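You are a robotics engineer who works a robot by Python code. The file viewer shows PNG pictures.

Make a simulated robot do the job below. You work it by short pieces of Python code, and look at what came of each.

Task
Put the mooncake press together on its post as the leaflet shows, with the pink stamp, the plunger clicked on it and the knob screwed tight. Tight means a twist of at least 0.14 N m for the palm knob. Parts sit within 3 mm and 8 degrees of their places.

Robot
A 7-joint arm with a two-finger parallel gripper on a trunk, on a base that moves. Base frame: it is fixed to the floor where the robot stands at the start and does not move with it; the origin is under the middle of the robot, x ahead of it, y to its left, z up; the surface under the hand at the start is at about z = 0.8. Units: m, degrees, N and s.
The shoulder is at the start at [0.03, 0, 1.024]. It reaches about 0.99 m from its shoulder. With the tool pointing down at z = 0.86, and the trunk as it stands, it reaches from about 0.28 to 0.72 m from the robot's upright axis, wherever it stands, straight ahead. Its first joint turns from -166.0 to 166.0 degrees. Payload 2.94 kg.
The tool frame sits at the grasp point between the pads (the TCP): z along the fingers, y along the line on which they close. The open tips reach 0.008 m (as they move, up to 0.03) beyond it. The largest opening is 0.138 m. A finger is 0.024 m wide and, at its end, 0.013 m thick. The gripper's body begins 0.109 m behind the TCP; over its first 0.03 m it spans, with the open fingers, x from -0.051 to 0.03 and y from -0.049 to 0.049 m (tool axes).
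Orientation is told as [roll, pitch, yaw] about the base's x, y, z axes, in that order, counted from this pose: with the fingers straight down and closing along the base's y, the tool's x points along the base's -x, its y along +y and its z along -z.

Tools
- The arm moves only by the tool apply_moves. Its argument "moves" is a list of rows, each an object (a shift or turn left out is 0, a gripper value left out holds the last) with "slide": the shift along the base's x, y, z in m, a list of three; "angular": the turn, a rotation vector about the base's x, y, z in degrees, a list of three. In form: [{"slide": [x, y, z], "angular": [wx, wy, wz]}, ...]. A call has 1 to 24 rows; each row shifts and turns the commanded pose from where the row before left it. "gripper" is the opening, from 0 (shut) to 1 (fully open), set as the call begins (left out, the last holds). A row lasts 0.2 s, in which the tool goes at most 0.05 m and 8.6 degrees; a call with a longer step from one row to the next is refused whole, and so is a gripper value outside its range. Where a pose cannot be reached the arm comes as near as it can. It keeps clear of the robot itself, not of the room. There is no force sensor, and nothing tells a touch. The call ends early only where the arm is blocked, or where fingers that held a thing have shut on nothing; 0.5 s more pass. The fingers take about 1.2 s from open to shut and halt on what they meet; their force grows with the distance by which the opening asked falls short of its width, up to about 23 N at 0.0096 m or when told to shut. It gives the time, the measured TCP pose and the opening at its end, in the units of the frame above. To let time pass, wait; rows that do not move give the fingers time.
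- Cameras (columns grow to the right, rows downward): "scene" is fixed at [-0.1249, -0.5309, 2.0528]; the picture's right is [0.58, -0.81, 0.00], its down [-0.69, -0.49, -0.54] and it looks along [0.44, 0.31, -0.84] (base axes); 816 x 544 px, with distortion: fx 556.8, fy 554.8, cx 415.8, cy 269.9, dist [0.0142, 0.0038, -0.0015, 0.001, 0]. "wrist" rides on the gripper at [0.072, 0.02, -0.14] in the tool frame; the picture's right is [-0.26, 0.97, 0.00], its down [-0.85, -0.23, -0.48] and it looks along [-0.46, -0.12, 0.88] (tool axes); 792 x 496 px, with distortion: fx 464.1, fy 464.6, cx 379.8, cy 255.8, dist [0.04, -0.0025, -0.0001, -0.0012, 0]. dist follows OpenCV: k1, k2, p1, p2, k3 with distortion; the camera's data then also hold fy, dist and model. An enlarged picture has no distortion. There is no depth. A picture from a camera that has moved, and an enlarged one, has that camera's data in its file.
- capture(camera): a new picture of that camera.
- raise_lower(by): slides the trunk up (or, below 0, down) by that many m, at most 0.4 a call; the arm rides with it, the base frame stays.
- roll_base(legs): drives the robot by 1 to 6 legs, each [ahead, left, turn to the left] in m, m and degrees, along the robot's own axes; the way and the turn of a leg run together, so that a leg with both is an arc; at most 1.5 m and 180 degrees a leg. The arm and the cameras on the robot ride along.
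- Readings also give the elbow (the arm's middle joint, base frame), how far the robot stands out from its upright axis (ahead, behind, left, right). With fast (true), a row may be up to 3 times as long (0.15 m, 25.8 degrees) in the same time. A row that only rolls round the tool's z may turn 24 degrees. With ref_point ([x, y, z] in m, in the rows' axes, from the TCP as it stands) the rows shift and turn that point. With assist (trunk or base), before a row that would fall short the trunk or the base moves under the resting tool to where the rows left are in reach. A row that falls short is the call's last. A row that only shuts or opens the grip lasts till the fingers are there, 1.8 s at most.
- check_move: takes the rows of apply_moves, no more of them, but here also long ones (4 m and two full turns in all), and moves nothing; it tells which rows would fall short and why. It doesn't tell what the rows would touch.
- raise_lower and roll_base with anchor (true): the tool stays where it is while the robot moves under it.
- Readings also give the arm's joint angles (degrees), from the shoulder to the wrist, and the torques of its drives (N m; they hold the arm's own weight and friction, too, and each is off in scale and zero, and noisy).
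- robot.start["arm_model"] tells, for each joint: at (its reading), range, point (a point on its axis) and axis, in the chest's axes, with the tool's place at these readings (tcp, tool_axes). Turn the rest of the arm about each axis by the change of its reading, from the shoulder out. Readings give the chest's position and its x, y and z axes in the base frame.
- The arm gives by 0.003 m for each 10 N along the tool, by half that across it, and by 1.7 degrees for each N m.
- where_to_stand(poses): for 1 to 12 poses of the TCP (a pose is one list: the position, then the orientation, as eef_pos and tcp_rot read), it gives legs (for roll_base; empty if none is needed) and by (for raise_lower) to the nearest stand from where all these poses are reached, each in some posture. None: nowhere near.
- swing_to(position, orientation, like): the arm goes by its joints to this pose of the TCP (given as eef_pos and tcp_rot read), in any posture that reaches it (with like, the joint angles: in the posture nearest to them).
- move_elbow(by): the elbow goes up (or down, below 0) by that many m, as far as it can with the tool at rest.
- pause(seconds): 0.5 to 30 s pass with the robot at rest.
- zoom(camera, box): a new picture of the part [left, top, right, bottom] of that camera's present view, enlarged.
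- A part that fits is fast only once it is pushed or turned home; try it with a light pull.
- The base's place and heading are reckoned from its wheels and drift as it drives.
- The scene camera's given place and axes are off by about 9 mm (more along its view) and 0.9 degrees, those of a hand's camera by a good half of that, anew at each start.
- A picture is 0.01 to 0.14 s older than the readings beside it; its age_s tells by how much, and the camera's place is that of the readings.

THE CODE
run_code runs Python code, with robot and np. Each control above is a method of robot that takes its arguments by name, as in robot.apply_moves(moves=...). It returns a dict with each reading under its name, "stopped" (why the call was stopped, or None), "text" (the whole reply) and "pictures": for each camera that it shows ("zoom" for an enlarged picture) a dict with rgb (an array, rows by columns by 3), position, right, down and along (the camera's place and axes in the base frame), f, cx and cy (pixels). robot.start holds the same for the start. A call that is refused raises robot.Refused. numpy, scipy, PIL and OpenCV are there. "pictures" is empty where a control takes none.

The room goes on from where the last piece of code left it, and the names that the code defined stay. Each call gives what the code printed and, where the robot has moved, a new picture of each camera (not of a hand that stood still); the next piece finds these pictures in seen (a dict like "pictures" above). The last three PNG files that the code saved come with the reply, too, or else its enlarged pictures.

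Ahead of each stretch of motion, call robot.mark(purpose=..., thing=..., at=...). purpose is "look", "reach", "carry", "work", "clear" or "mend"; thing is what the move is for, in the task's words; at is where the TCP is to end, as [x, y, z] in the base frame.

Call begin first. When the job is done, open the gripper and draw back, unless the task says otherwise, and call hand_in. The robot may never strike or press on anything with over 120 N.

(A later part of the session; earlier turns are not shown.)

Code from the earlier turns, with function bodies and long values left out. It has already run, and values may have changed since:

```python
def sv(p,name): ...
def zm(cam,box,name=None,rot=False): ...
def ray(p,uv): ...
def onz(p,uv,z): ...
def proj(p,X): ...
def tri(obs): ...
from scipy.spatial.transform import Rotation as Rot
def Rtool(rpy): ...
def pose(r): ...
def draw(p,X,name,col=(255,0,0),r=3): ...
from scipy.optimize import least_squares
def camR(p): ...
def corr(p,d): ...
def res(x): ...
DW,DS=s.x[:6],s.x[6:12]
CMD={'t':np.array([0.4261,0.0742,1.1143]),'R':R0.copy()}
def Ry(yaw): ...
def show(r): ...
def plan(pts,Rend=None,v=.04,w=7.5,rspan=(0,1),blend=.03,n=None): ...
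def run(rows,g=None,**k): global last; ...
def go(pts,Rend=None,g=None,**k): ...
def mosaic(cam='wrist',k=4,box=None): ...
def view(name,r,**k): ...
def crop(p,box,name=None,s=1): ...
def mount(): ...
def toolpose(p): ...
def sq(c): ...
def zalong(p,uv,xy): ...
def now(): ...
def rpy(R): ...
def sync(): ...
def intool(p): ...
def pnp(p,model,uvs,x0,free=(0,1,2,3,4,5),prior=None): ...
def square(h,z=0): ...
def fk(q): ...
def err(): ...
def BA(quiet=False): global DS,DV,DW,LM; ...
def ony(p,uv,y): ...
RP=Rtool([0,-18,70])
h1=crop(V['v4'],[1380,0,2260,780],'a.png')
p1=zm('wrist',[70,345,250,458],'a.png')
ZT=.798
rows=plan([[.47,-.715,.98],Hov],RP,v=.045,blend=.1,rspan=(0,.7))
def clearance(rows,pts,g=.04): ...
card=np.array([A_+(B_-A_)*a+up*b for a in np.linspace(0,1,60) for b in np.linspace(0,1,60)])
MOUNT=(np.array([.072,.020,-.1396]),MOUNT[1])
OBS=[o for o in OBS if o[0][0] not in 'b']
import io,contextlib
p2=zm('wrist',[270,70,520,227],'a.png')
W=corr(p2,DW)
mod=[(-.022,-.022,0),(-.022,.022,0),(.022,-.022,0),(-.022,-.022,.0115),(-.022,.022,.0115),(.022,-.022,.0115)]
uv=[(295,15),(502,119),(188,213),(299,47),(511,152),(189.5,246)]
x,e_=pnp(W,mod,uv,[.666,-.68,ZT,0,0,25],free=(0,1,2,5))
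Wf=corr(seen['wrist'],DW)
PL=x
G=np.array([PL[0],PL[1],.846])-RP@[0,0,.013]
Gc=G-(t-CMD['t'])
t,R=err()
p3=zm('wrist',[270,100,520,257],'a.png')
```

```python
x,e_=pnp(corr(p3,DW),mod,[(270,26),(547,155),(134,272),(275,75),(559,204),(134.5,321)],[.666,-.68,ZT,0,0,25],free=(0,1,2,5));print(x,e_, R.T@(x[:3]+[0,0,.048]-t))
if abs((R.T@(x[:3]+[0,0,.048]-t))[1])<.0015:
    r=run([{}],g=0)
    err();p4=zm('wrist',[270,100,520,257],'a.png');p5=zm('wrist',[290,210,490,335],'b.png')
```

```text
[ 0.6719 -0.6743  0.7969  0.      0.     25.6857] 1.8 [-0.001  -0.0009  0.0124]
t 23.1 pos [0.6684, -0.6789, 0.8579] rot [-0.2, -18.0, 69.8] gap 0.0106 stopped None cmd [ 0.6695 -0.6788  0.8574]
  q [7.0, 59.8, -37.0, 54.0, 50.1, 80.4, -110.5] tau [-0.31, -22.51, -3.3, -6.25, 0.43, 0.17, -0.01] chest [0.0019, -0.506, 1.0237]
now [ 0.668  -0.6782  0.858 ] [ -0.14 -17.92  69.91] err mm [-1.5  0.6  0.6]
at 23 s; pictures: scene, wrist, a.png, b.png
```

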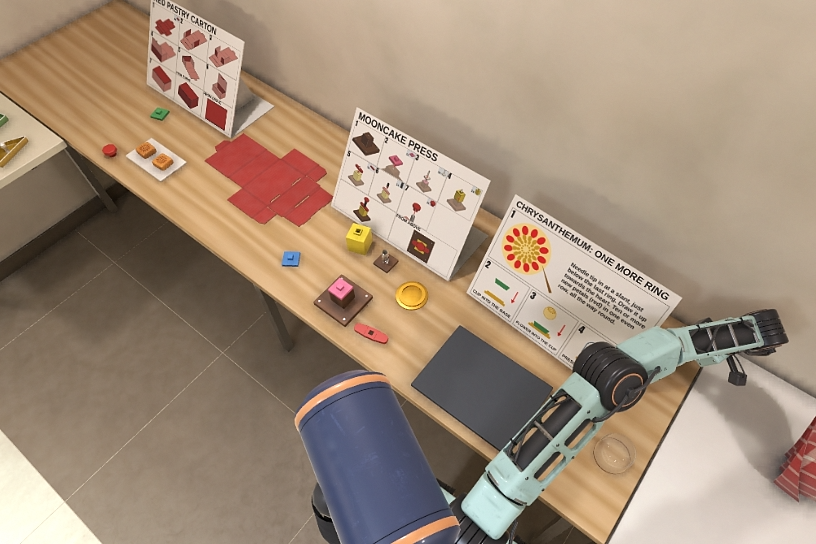

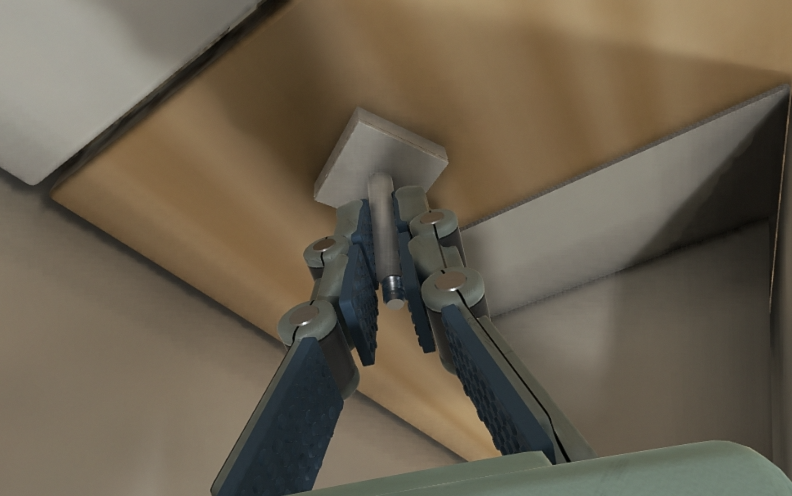

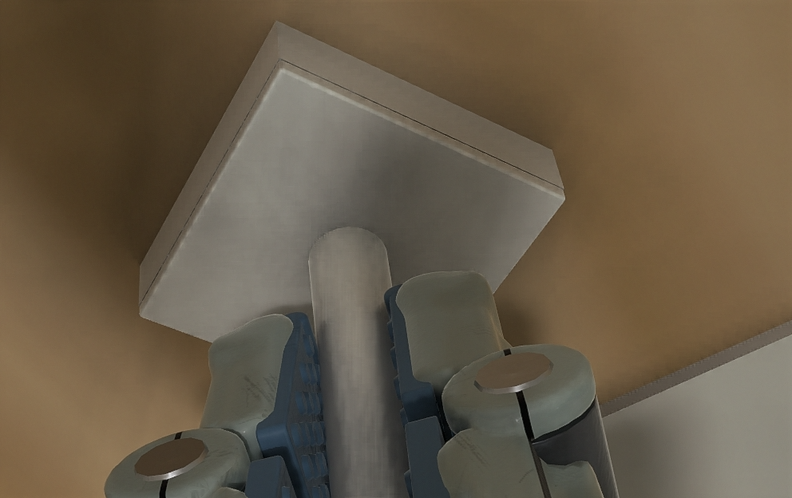

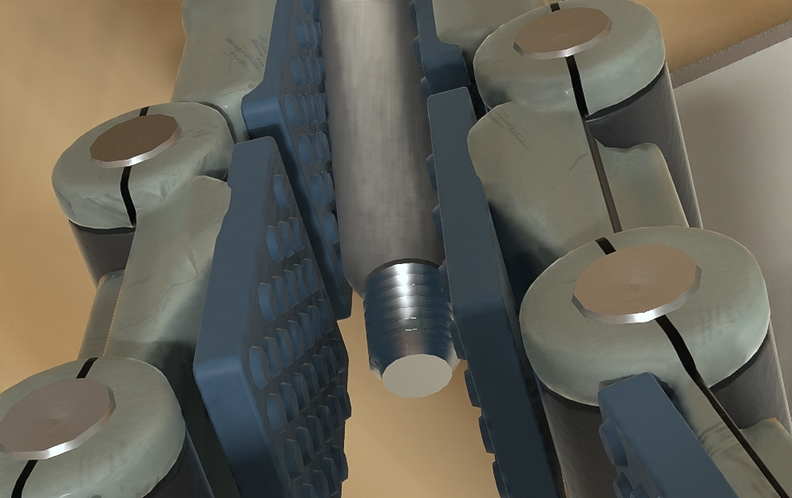

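```python
RQ=Rtool([0,-18,-47.8])
rows=plan([CMD['t']+[-.004,-.016,.085],[.50,-.79,.985],[.349,-.868,.985]],RQ,v=.035,blend=.06,rspan=(.3,1),w=8.2);print(len(rows))
print(clearance(rows,card,g=.011));ck_=robot.check_move(moves=rows)['text'];print(ck_, max(np.linalg.norm(m['angular']) for m in rows))
```

```text
23
[0.039 0.041 0.046 0.055 0.069 0.073 0.079 0.087 0.097 0.108 0.121 0.135
 0.15  0.165 0.182 0.199 0.216 0.235 0.254 0.273 0.29  0.304 0.31 ]
every row is in reach 7.944819129368496
at 23 s; pictures: scene, wrist
```

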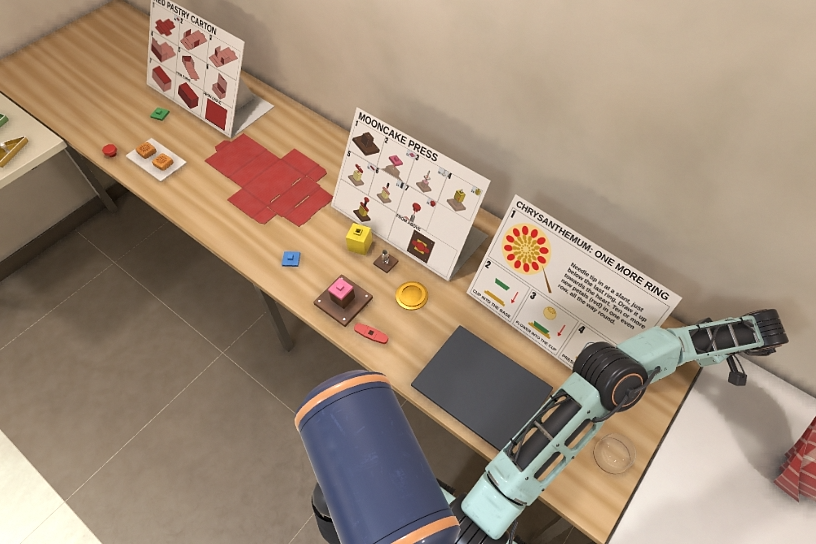

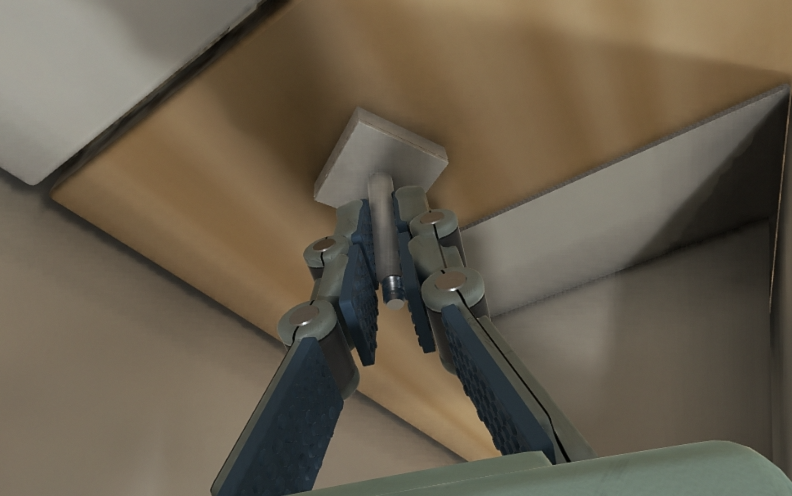

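```python
robot.mark(purpose='carry',thing='plunger',at=[.344,.049,.927])
r=run(rows)
if not r['stopped'] and r['finger_gap']>.008:
    b0=r
    r=robot.roll_base(legs=[[0,.92,0]]);print(r['text']);last=r
    sync()
    p6=zm('wrist',[270,100,520,257],'a.png');s5=zm('scene',[285,225,415,332],'b.png')
```

```text
t 28.1 pos [0.3501, -0.8672, 0.9875] rot [-0.2, -17.9, -47.6] gap 0.0106 stopped None cmd [ 0.349 -0.868  0.985]
  q [-20.3, 30.7, -89.0, 111.7, 43.8, 56.1, -37.3] tau [-0.55, -8.26, -5.14, -7.09, 0.35, -0.55, 0.05] chest [0.0008, -0.5068, 1.0225]
time_s: 36.4
eef_pos: [0.3534, 0.0241, 0.9864]
tcp_rot: [-0.1, -17.9, -46.8]
finger_gap: 0.0106
joint angles: [-20.2, 30.6, -88.9, 111.7, 43.9, 56.0, -37.4]
joint torques: [0.17, -8.1, -4.68, -7.55, 0.32, -0.35, -0.01]
elbow: [0.2102, 0.4154, 1.3345]
trunk travel left (down, up): [-0.244, 0.21]
robot x, y, heading: [-0.0029, 0.3787, 1.2]
stands out: [0.376, 0.283, 0.283, 0.39]
chest position: [0.0001, 0.3794, 1.0239]
chest axes: [[0.9998, 0.0205, 0.0], [-0.0205, 0.9998, 0.0001], [0.0, -0.0001, 1.0]]
now [0.3521 0.0237 0.9864] [ -0.04 -17.95 -46.88] err [  3.1457 891.6684   1.3914]
at 36 s; pictures: scene, wrist, a.png, b.png
```

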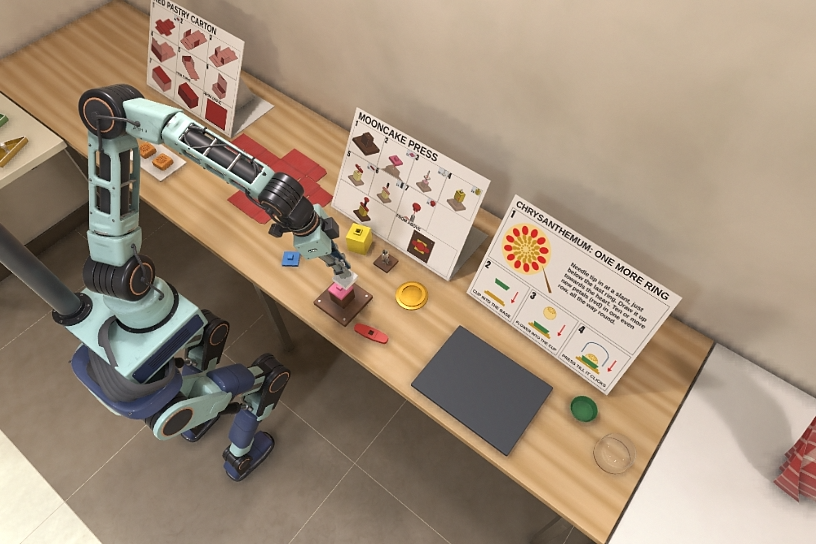

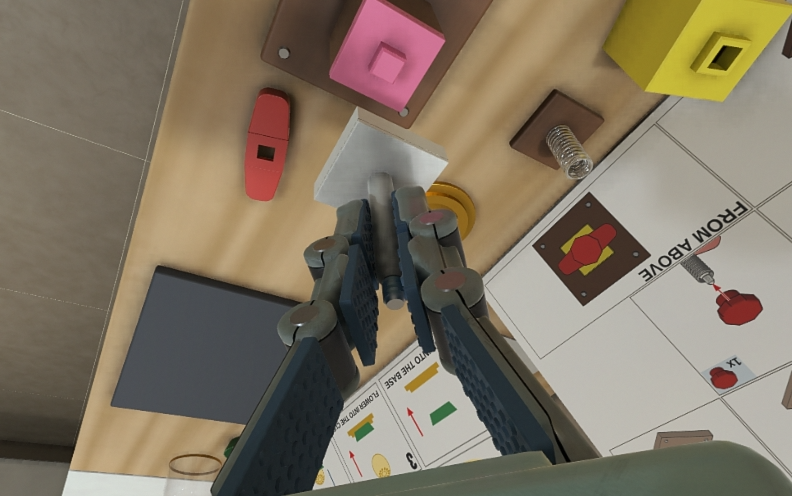

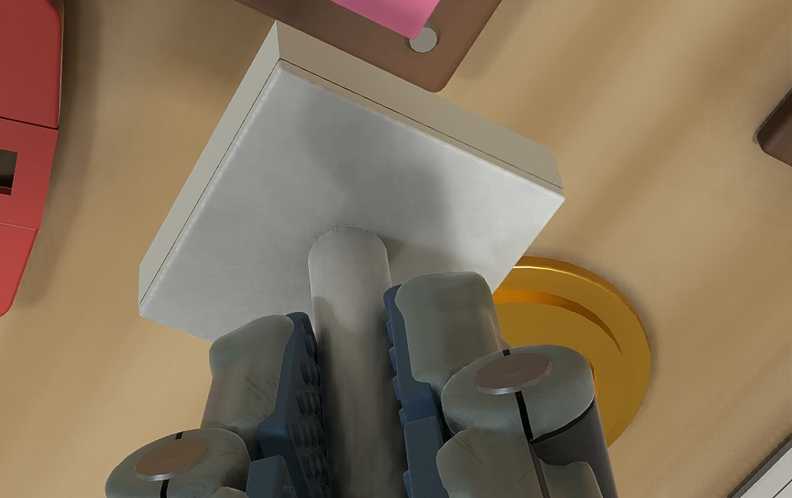

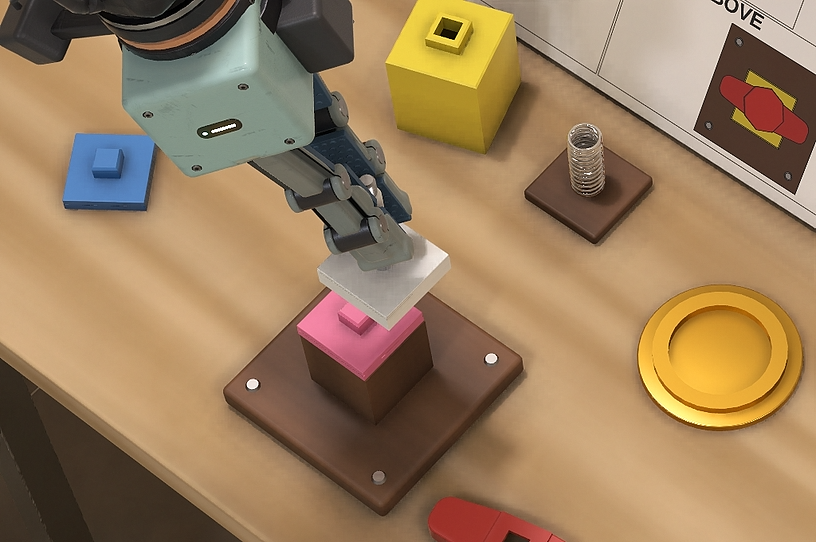

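```python
m5=mosaic(box=(235,0,792,310));i1=crop(m5,[940,0,2000,800],'a.png');i2=crop(m5,[2000,0,3168,1240],'b.png')
```

```text
at 36 s; pictures: a.png, b.png
```

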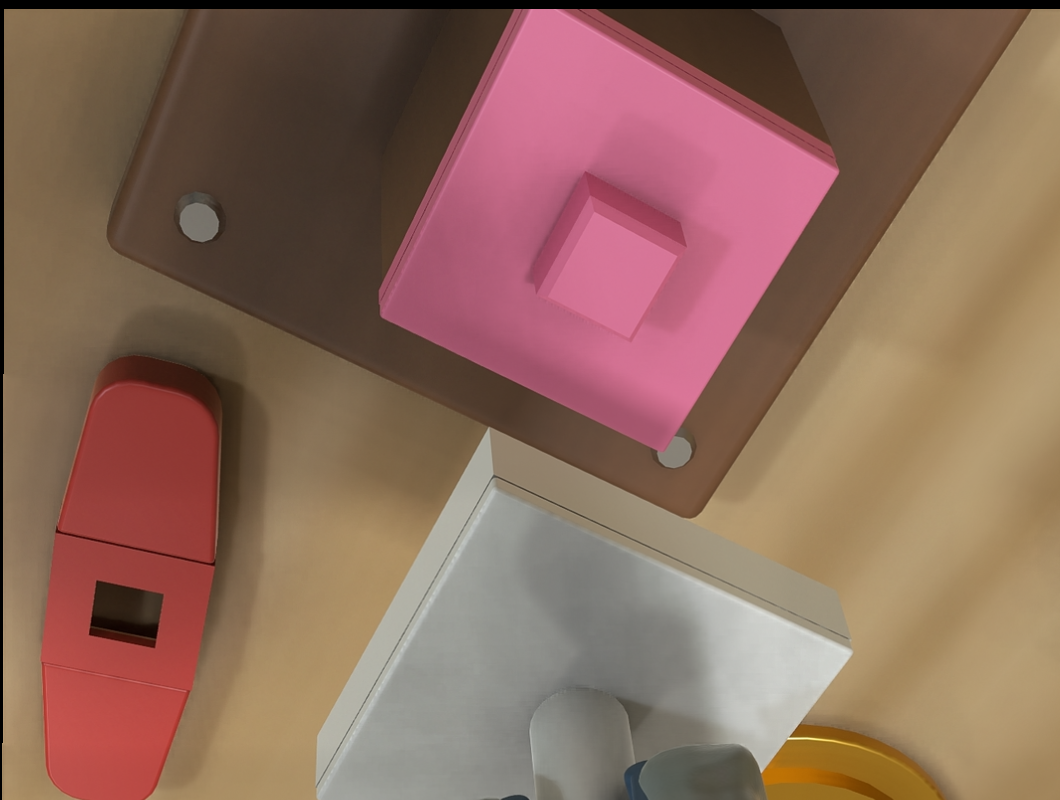

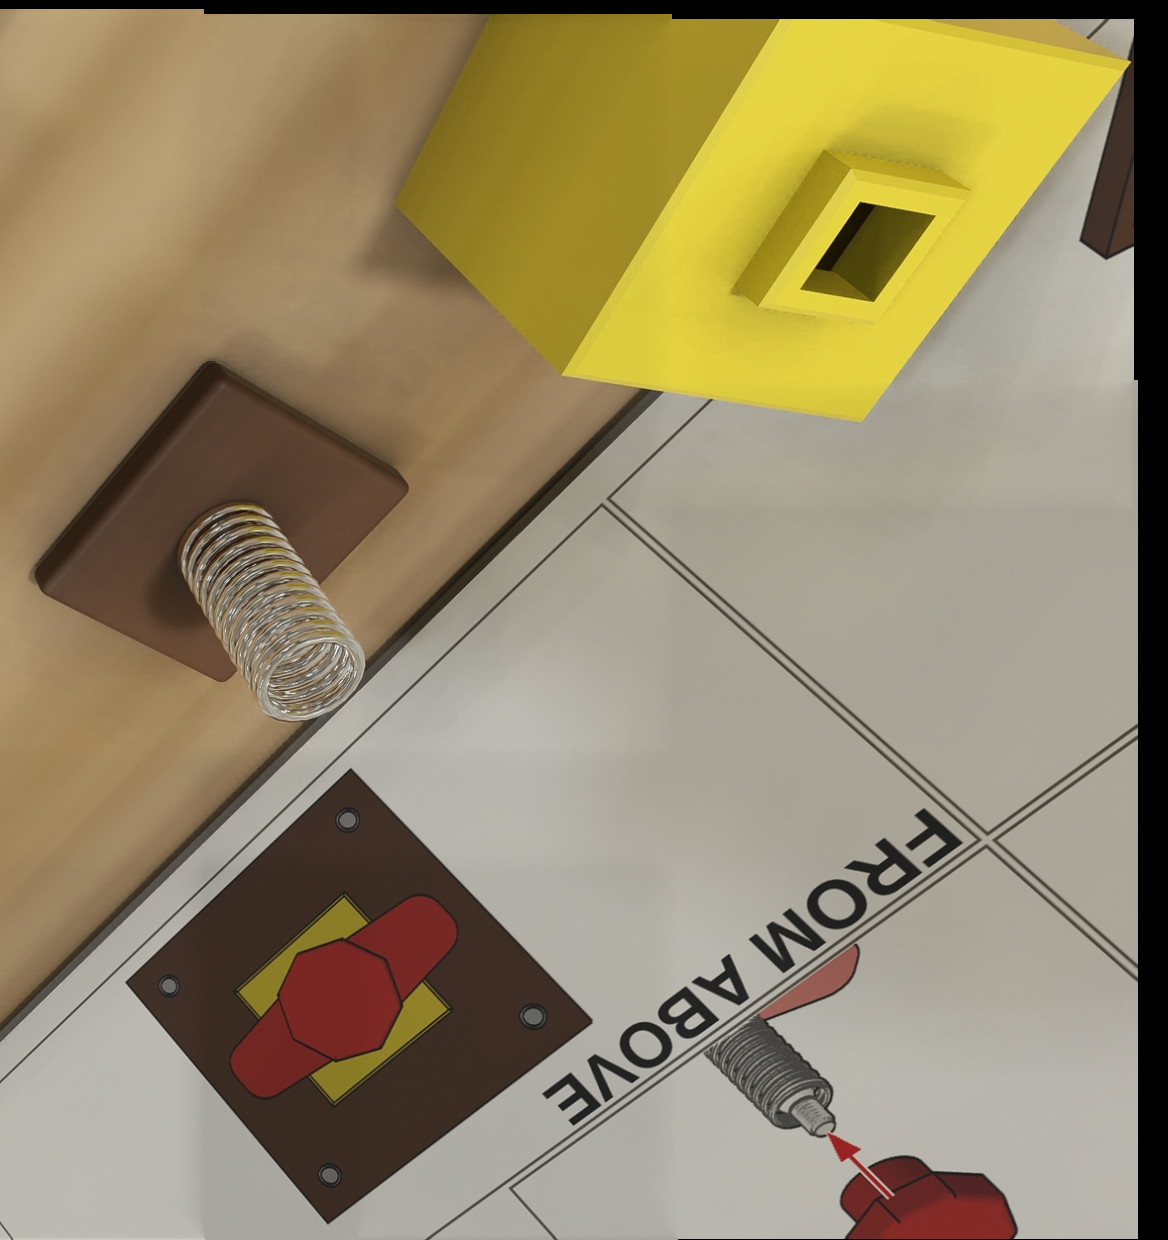

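```python
def localize(obs,x0,sig_tilt=.1,sig_yaw=None,sig_z=.001):
    # tool pose (xyz,rpy) in the map frame from landmark sightings
    x0=np.array(x0,float);it=[(LM[n] if isinstance(n,str) else np.array(n),intool(p),np.array(uv)) for n,p,uv in obs]
    def f(x):
        R=Rtool(x[3:]);r=[proj(p,R.T@(X-x[:3]))-uv for X,p,uv in it]
        r.append((x[3:5]-x0[3:5])/sig_tilt);r.append([(x[2]-x0[2])/sig_z])
        if sig_yaw:r.append([(x[5]-x0[5])/sig_yaw])
        return np.concatenate(r)
    s=least_squares(f,x0,x_scale=[.001]*3+[.3]*3);print('loc',s.x,'res',s.fun.round(1));return s.x[:3],Rtool(s.x[3:])
t,R=toolpose(m5)
o5=[('sNR',i1,(199,222.5)),('sFR',i1,(674,452)),('h0',i1,(88.5,635)),('h1',i1,(96,580)),('h2',i1,(163.5,593.5)),('h3',i1,(155,648)),('slNRb',i2,(395,205)),('slNR',i2,(562,376)),('slFR',i2,(862,422)),('slFL',i2,(1131,62)),('o0',i2,(799.5,289)),('o1',i2,(861,201.5)),('o2',i2,(936,215)),('o3',i2,(873.5,301.5)),('l1',i2,(169,986)),('l2',i2,(347.5,820)),('l5',i2,(533.5,1016.5)),('l4',i2,(603,504.5)),('spr',i2,(310.5,678.5))]
tm,Rm=localize(o5,np.r_[t,rpy(R)])
print('odom',t,rpy(R))
DYAW=rpy(R)[2]-rpy(Rm)[2];RZ=Rot.from_euler('z',DYAW,degrees=True).as_matrix();print('odom yaw - map yaw',DYAW)
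def inmap(p,t,R):
    q=intool(p);q['position']=t+R@q['position']
    for k in('right','down','along'):q[k]=R@q[k]
    return q
cp,PY,_=sq([LM[n] for n in['sNL','sNR','sFR','sFL']]);print(cp,PY)
print('stamp',pnp(inmap(i1,tm,Rm),[(.022,.022,0),(.022,-.022,0),(-.022,-.022,0)],[(839,170),(665,451),(381,316)],[.3466,.046,.866,0,0,-2],free=(0,1,2,5)))
for n,uv,uv2 in[('n2',(665,451),(286,623)),('n3',(381,316),(366,322)),('b0',(594,211),(539,499)),('b1',(677,256),(513,582)),('b2',(630,338),(433,567)),('b3',(549,296),(456,484))]:
    print(n,tri([(inmap(i1,tm,Rm),uv),(corr(h1,DW+DV['v4']),uv2)]))
# plunger in hand
uvp=[(276,20),(552.5,149),(139.5,266),(282,68),(565,199),(139,316)]
xp,e_=pnp(inmap(p6,tm,Rm),mod,uvp,[.35,.05,.92,0,0,-92],free=(0,1,2,5));print(xp,e_)
def pnp2(obs,x0,prior):
    x0=np.array(x0,float)
    def f(x):
        Rm=Rot.from_euler('xyz',x[3:],degrees=True)
        return np.concatenate([proj(p,x[:3]+Rm.apply(X))-np.array(uv) for p,X,uv in obs]+[(x-x0)/np.array(prior)])
    s=least_squares(f,x0,x_scale=[.001]*3+[1]*3);return s.x,s.fun.round(1)
ob=[(inmap(p6,tm,Rm),X,u) for X,u in zip(mod,uvp)]+[(inmap(p5,tm,Rm),(0,0,.080),(417,376))]
xp,e_=pnp2(ob,xp,[.01]*3+[1,1,5]);print(xp,e_)
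PH=Rm.T@(xp[:3]-tm);PHR=Rm.T@Rot.from_euler('xyz',xp[3:],degrees=True).as_matrix();print(PH,PHR)
```

```text
loc [  0.3455   0.0257   0.9871  -0.125  -17.9614 -48.108 ] res [ 0.  -0.1  0.1  0.5 -0.4  0.1  0.1  0.5  0.2  0.1  0.2 -0.1  0.1 -1.2
 -0.1 -0.5  0.5 -1.3  0.1  1.6  0.4 -0.2 -0.7  0.3 -0.3  0.6  1.2 -1.5
 -0.3  0.1  0.6 -0.3 -0.3  0.8 -1.3  0.6 -0.3  0.2 -0.9 -0.1  0.7]
odom [0.3521 0.0237 0.9864] [ -0.0382 -17.9471 -46.8843]
odom yaw - map yaw 1.2236532061377545
[0.3469 0.046  0.8134] -2.1248597960907247
stamp (array([ 0.3469,  0.0458,  0.8644,  0.    ,  0.    , -1.9515]), np.float64(0.8))
n2 (array([0.3678, 0.0235, 0.8652]), [0.0001, 0.0001])
n3 (array([0.3237, 0.025 , 0.8655]), [0.0001, 0.0001])
b0 (array([0.3406, 0.0525, 0.8752]), [0.0, 0.0])
b1 (array([0.3525, 0.0522, 0.8757]), [0.0, 0.0])
b2 (array([0.3521, 0.0403, 0.876 ]), [0.0, 0.0])
b3 (array([0.3404, 0.0406, 0.8753]), [0.0, 0.0])
[  0.3484   0.0224   0.9273   0.       0.     -92.3443] 2.0
[  0.3483   0.0225   0.9274  -0.2711   0.3685 -92.3457] [ 0.4  1.2 -0.6  1.5  0.5 -0.5 -1.5 -0.4  1.4 -1.1 -0.6 -0.8  0.3  0.
 -0.   0.   0.  -0.3  0.4 -0. ]
[0.0144 0.0001 0.0581] [[-0.6795 -0.6622 -0.3159]
 [-0.6971  0.7169 -0.0032]
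 [ 0.2286  0.2181 -0.9488]]
at 36 s; pictures: none, as the robot has not moved
```

```python
POST=np.array([.3467,.046,.8576])
def Rz(a):return Rot.from_euler('z',a,degrees=True).as_matrix()
d=np.array([POST[0],POST[1],.8805])-xp[:3]
c0=CMD['t'].copy();tm0=tm.copy()
r=go([CMD['t']+RZ@(d*[1,1,.5]),CMD['t']+RZ@d],Rz(.3)@CMD['R'],v=.018);err()
m6=mosaic(box=(235,0,680,240));i1=crop(m6,[940,0,2100,900],'a.png');i2=zm('wrist',[500,90,792,400],'b.png');s5=zm('scene',[305,260,385,313],'c.png')
```

```text
t 37.6 pos [0.3504, 0.0459, 0.9405] rot [-0.2, -18.0, -47.0] gap 0.0106 stopped None cmd [0.35   0.0471 0.9395]
  q [-22.5, 30.4, -86.1, 119.3, 47.0, 48.4, -39.3] tau [-0.58, -7.77, -5.0, -6.73, 0.3, -0.47, -0.02] chest [0.0001, 0.3796, 1.024]
now [0.3516 0.0462 0.9397] [ -0.09 -17.94 -46.87] err mm [ 1.5 -0.9  0.2]
at 38 s; pictures: scene, wrist, a.png, b.png, c.png
```

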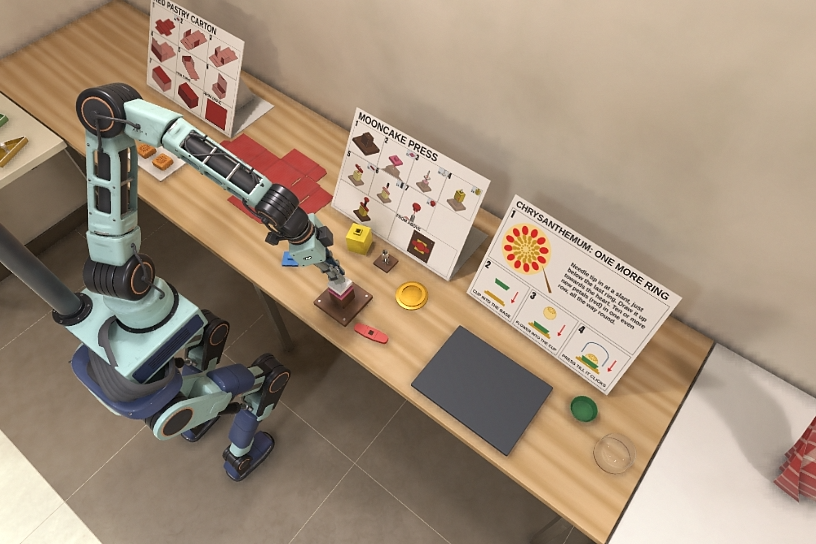

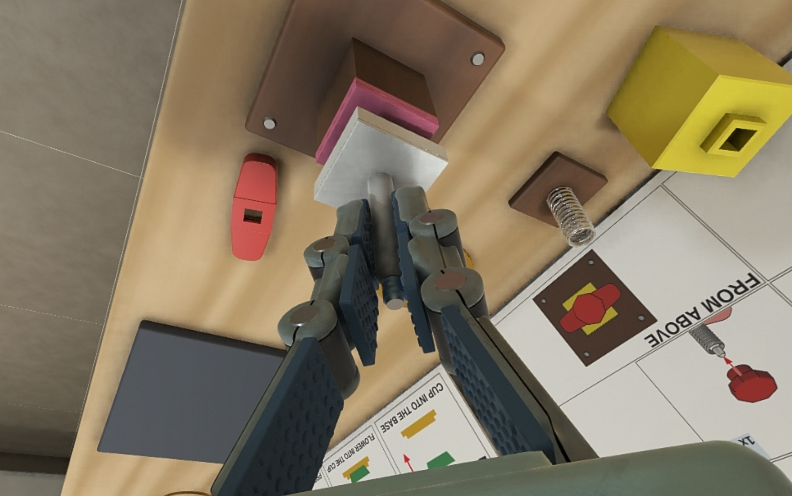

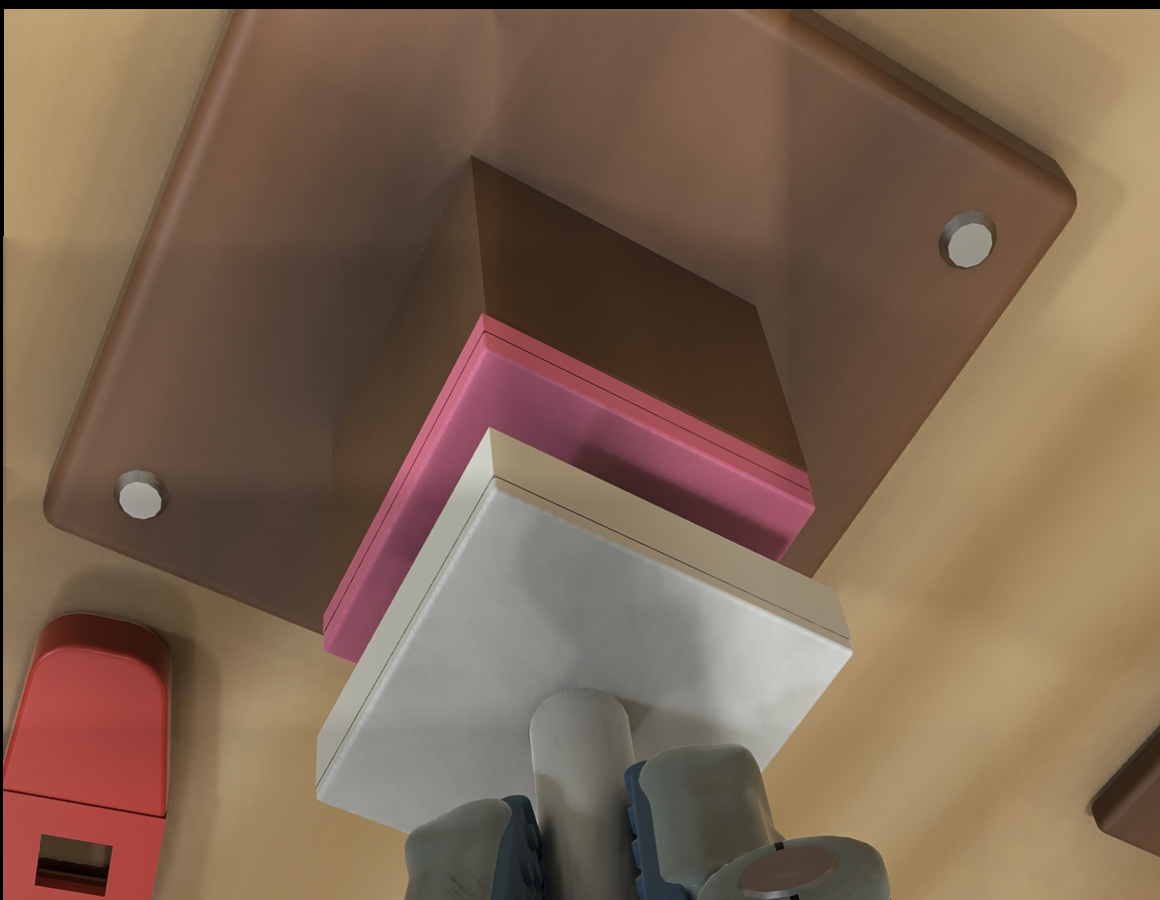

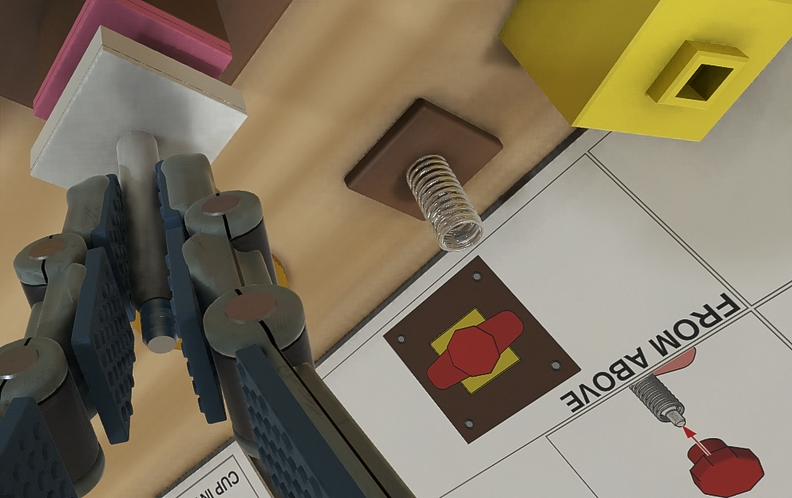

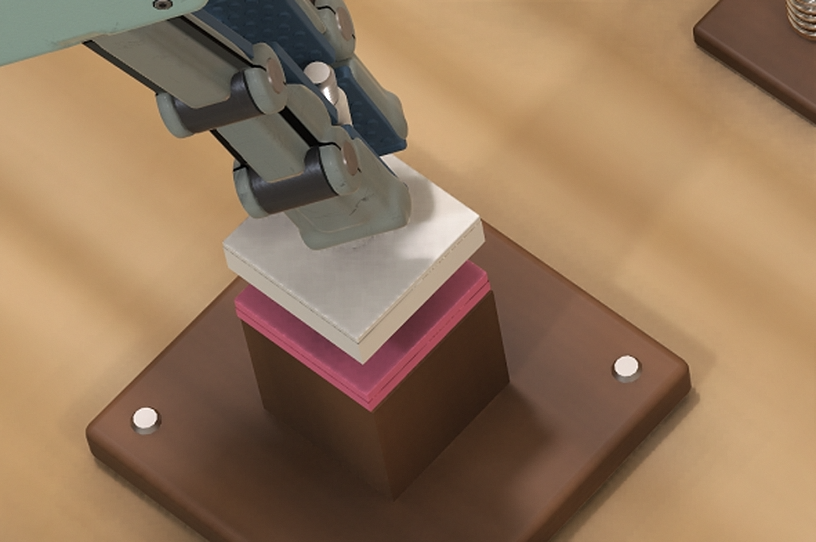

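```python
def guess():
    t,R=now();return np.r_[tm0+RZ.T@(CMD['t']-c0),rpy(RZ.T@R)]
o6=[('sNR',i1,(140,500)),('sFL',i1,(970,245)),('h0',i1,(34.5,885)),('h1',i1,(42,834)),('h2',i1,(113,845)),('h3',i1,(105,896)),('l1',i2,(401.5,339)),('l2',i2,(477,276)),('l5',i2,(555.5,365.5)),('l4',i2,(586,154.5)),('slNR',i2,(571,126)),('slFR',i2,(701,142))]
tm,Rm=localize(o6,guess())
print('plunger',tm+Rm@PH,Rot.from_matrix(Rm@PHR).as_euler('xyz',degrees=True))
Wm=inmap(i1,tm,Rm);S=corr(s5,DS)
NL,FL,NR,FR=[np.array(v) for v in[(-.022,.022,0),(.022,.022,0),(-.022,-.022,0),(.022,-.022,0)]]
a,e_=pnp2([(Wm,NL,(483,313)),(Wm,FL,(808,470)),(Wm,NR,(323,618)),(S,NL,(237,318)),(S,NR,(374,412)),(S,FR,(491,290))],[.3467,.046,.8576,0,0,-2],[.01]*3+[.01,.01,5]);print('stamp bottom',a,e_)
b,e_=pnp2([(Wm,NL,(490,427)),(Wm,FL,(837,590)),(Wm,NR,(317,737)),(S,NL,(226,268)),(S,NR,(365,364)),(S,FR,(485,241))],[.3467,.046,.88,0,0,-2],[.01]*3+[.5,.5,5]);print('plunger bottom',b,e_)
```

```text
loc [  0.3436   0.0484   0.9418  -0.1523 -17.9803 -48.1057] res [ 0.4  0.5  0.1 -0.6 -0.2  0.2 -0.6 -0.1 -0.   0.   0.3  0.  -0.4  0.1
  0.1  0.5  0.4  0.6 -0.4 -0.5  0.5  0.6 -0.6 -0.6 -0.6 -0.4  1.6]
plunger [0.3465 0.0452 0.8821] [ -0.2764   0.3368 -92.3519]
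stamp bottom [ 0.3465  0.0462  0.8576 -0.0005  0.0005 -1.7184] [-1.8  0.8 -2.2  1.3  2.9 -2.5  1.6 -0.9 -1.7 -0.7 -0.2 -1.5 -0.   0.
 -0.  -0.   0.   0.1]
plunger bottom [ 0.3465  0.0451  0.8817 -0.055   0.0689 -2.2548] [-0.8  0.3 -1.2  0.1  1.3 -0.7  2.5 -0.7 -2.1 -0.6 -0.3 -0.6 -0.  -0.1
  0.2 -0.1  0.1 -0.1]
at 38 s; pictures: none, as the robot has not moved
```

```python
def force(r,r0):
    t,R,J=fk(r['joint angles']);A=np.array([np.cross(a,t-p) for p,a in J])
    dt=np.array(r['joint torques'])-np.array(r0['joint torques']);w=1/np.array([.3,.3,.2,.2,.08,.08,.04])
    F=-np.linalg.lstsq(A*w[:,None],dt*w,rcond=None)[0];print('force on tool',F.round(1),'dtau',dt.round(2));return F
r0=last
robot.mark(purpose='work',thing='plunger',at=(CMD['t']+[0,.0009,-.0168]).tolist())
r=run([{'slide':[0,.0009,-.003],'angular':[0,0,.45]},{'slide':[0,0,-.003]},{'slide':[0,0,-.003]},{'slide':[0,0,-.003]},{'slide':[0,0,-.003]},{'slide':[0,0,-.0018]}]);err();force(r,r0)
j1=zm('wrist',[240,40,520,215],'a.png');s5=zm('scene',[305,260,385,313],'c.png')
```

```text
t 39.0 pos [0.3507, 0.0468, 0.9255] rot [-0.1, -18.2, -46.0] gap 0.0106 stopped None cmd [0.35   0.048  0.9227]
  q [-20.8, 31.0, -83.6, 120.8, 49.6, 46.4, -42.2] tau [-0.2, -6.83, -3.41, -4.0, -0.06, 0.05, -0.02] chest [-0.0002, 0.3796, 1.0247]
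now [0.3497 0.0482 0.9261] [ -0.09 -18.18 -46.02] err mm [-0.3  0.2  3.4]
force on tool [ 0.5 -0.3  7.2] dtau [ 0.38  0.94  1.59  2.73 -0.36  0.52  0.  ]
at 39 s; pictures: scene, wrist, a.png, c.png
```

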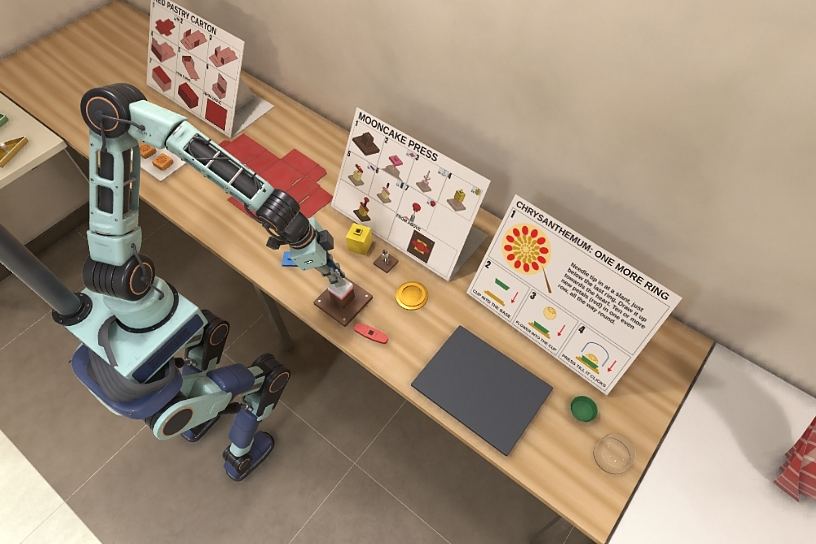

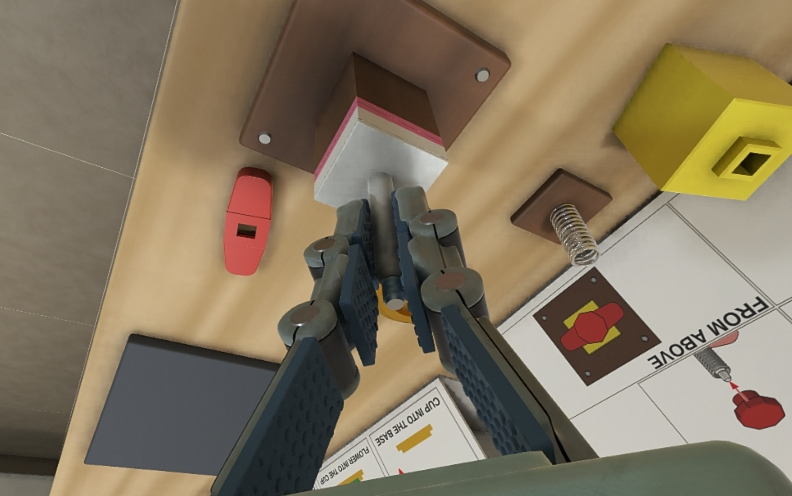

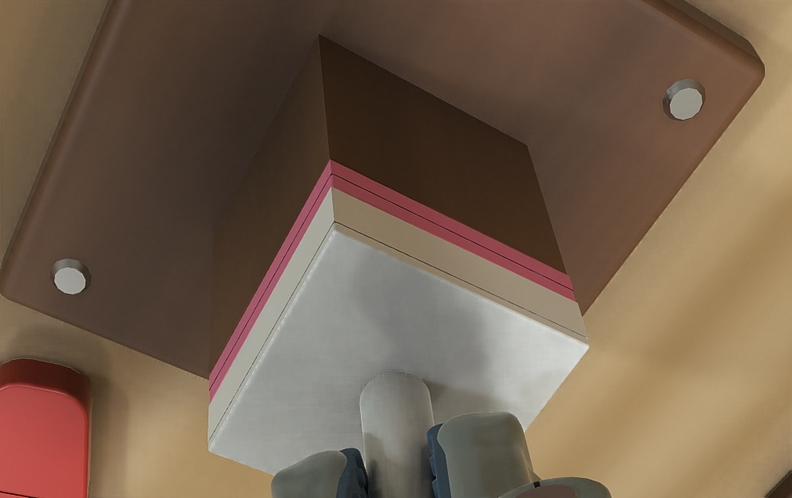

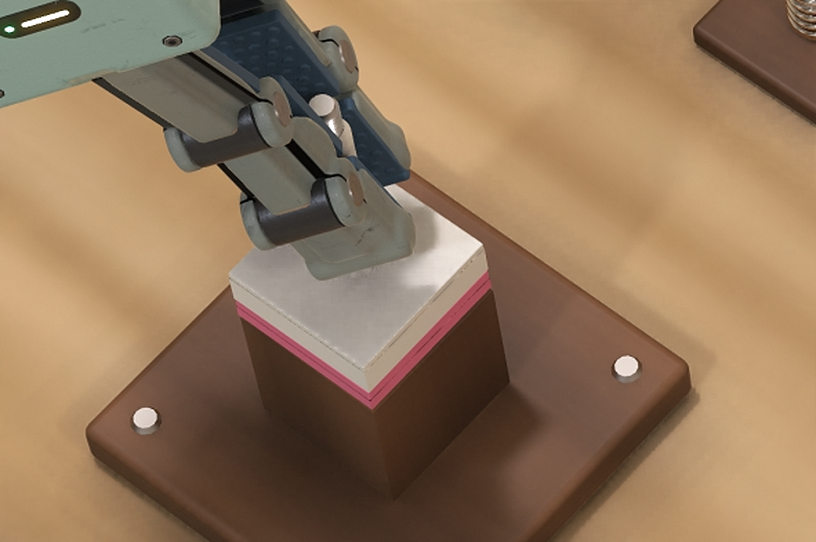

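```python
k0=zm('wrist',[300,80,432,163]);ks0=zm('scene',[322,280,362,307])
r=run([{'slide':[0,0,-.002]}]*3);err();force(r,r0)
k1=zm('wrist',[300,80,432,163]);ks1=zm('scene',[322,280,362,307])
sv(np.vstack([k0['rgb'],k1['rgb']]),'a.png');sv(np.vstack([ks0['rgb'],ks1['rgb']]),'b.png')
```

```text
t 39.8 pos [0.3506, 0.0468, 0.9254] rot [-0.1, -18.5, -46.0] gap 0.0106 stopped None cmd [0.35   0.048  0.9167]
  q [-20.7, 30.8, -83.4, 120.9, 49.8, 46.0, -42.4] tau [0.74, -4.71, -0.69, 0.33, -0.58, 0.39, -0.03] chest [-0.0011, 0.3794, 1.0241]
now [0.3501 0.0486 0.9258] [ -0.03 -18.35 -46.02] err mm [0.1 0.5 9.1]
force on tool [ 0.1  2.  21.9] dtau [ 1.32  3.06  4.31  7.06 -0.88  0.86 -0.01]
at 40 s; pictures: scene, wrist, a.png, b.png
```

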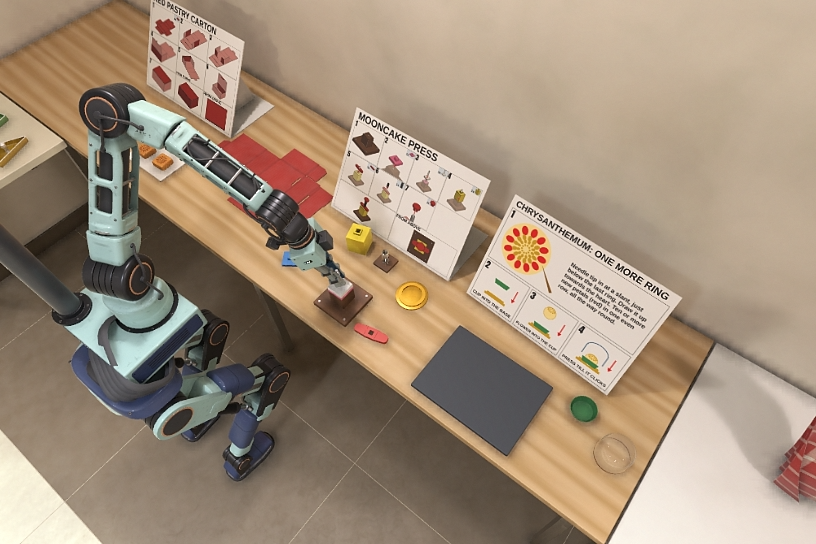

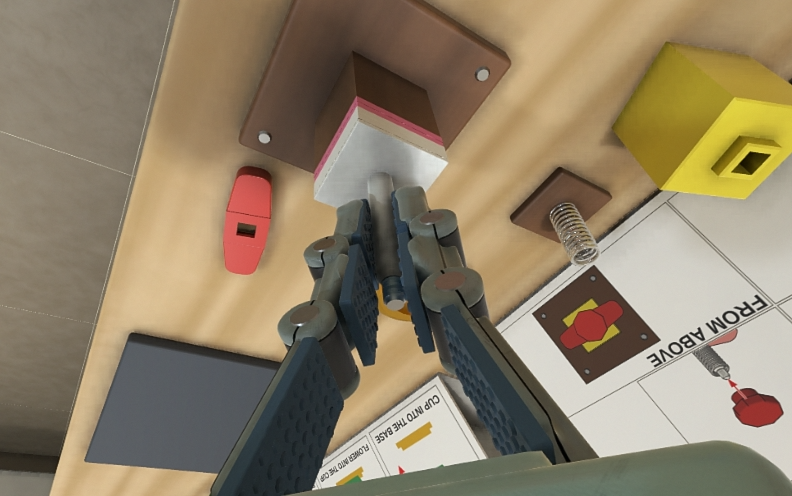

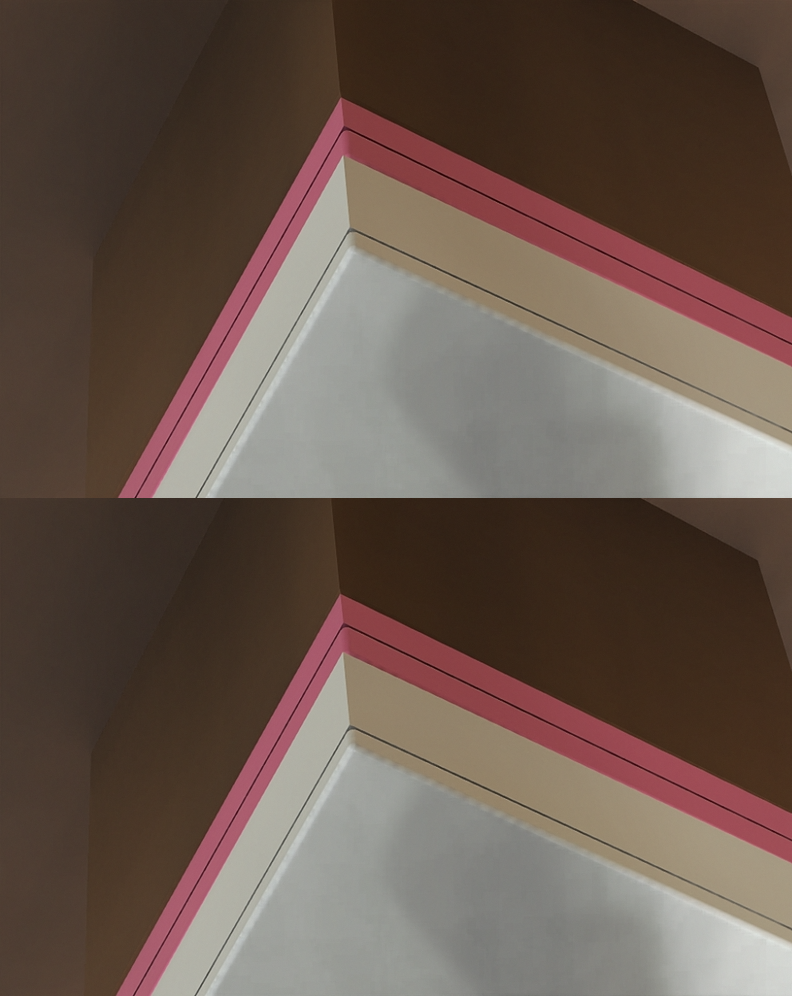

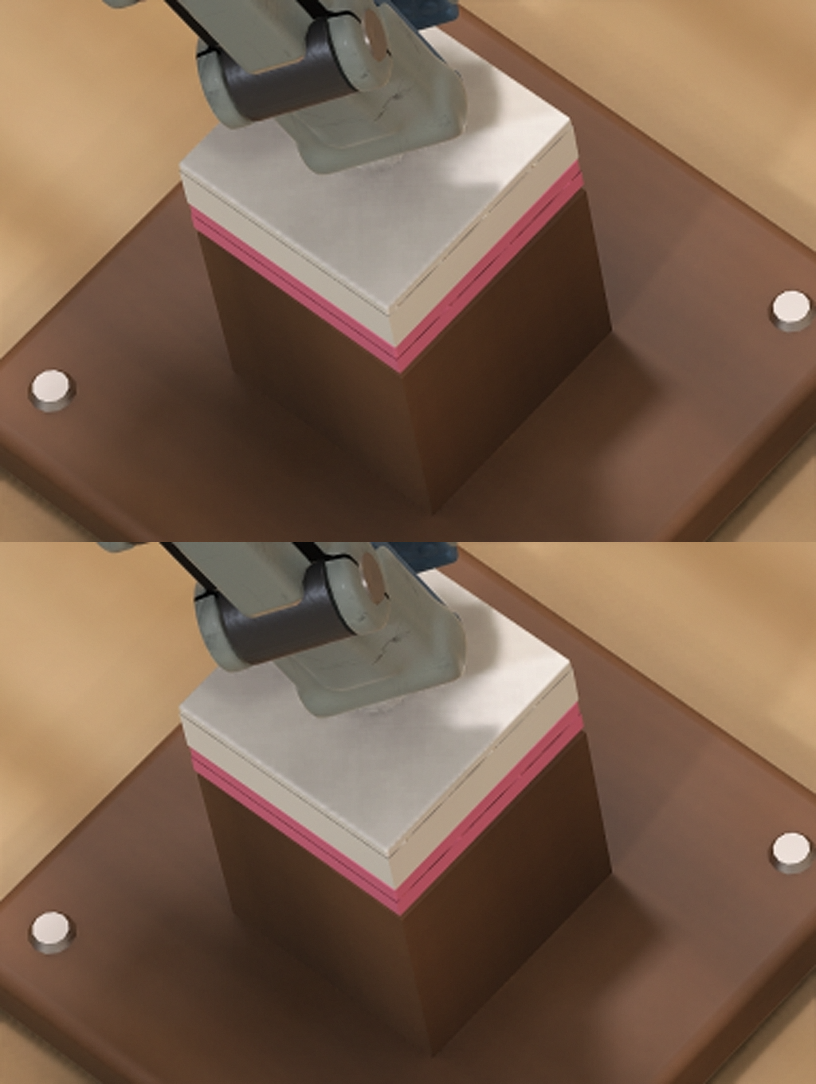

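```python
robot.mark(purpose='work',thing='plunger',at=(CMD['t']+[0,0,.0112]).tolist())
r=run([{'slide':[0,0,.004]},{'slide':[0,0,.004]},{'slide':[0,0,.002]},{'slide':[0,0,.0012]}]);err();force(r,r0)
k2=zm('wrist',[300,80,432,163]);ks2=zm('scene',[322,280,362,307])
sv(np.vstack([k1['rgb'],k2['rgb']]),'a.png');sv(np.vstack([ks1['rgb'],ks2['rgb']]),'b.png')
```

```text
t 40.9 pos [0.3495, 0.048, 0.9284] rot [-0.2, -17.9, -45.9] gap 0.0106 stopped None cmd [0.35   0.048  0.9279]
  q [-21.2, 30.7, -84.0, 120.6, 48.8, 46.8, -41.6] tau [-0.32, -8.3, -4.85, -6.7, 0.38, -0.54, -0.01] chest [-0.0001, 0.3789, 1.0232]
now [0.3506 0.0476 0.9285] [ -0.04 -17.81 -46.11] err mm [ 0.6 -0.4  0.6]
force on tool [-0.3  0.3  0.3] dtau [ 0.26 -0.53  0.15  0.03  0.08 -0.07  0.01]
at 41 s; pictures: scene, wrist, a.png, b.png
```

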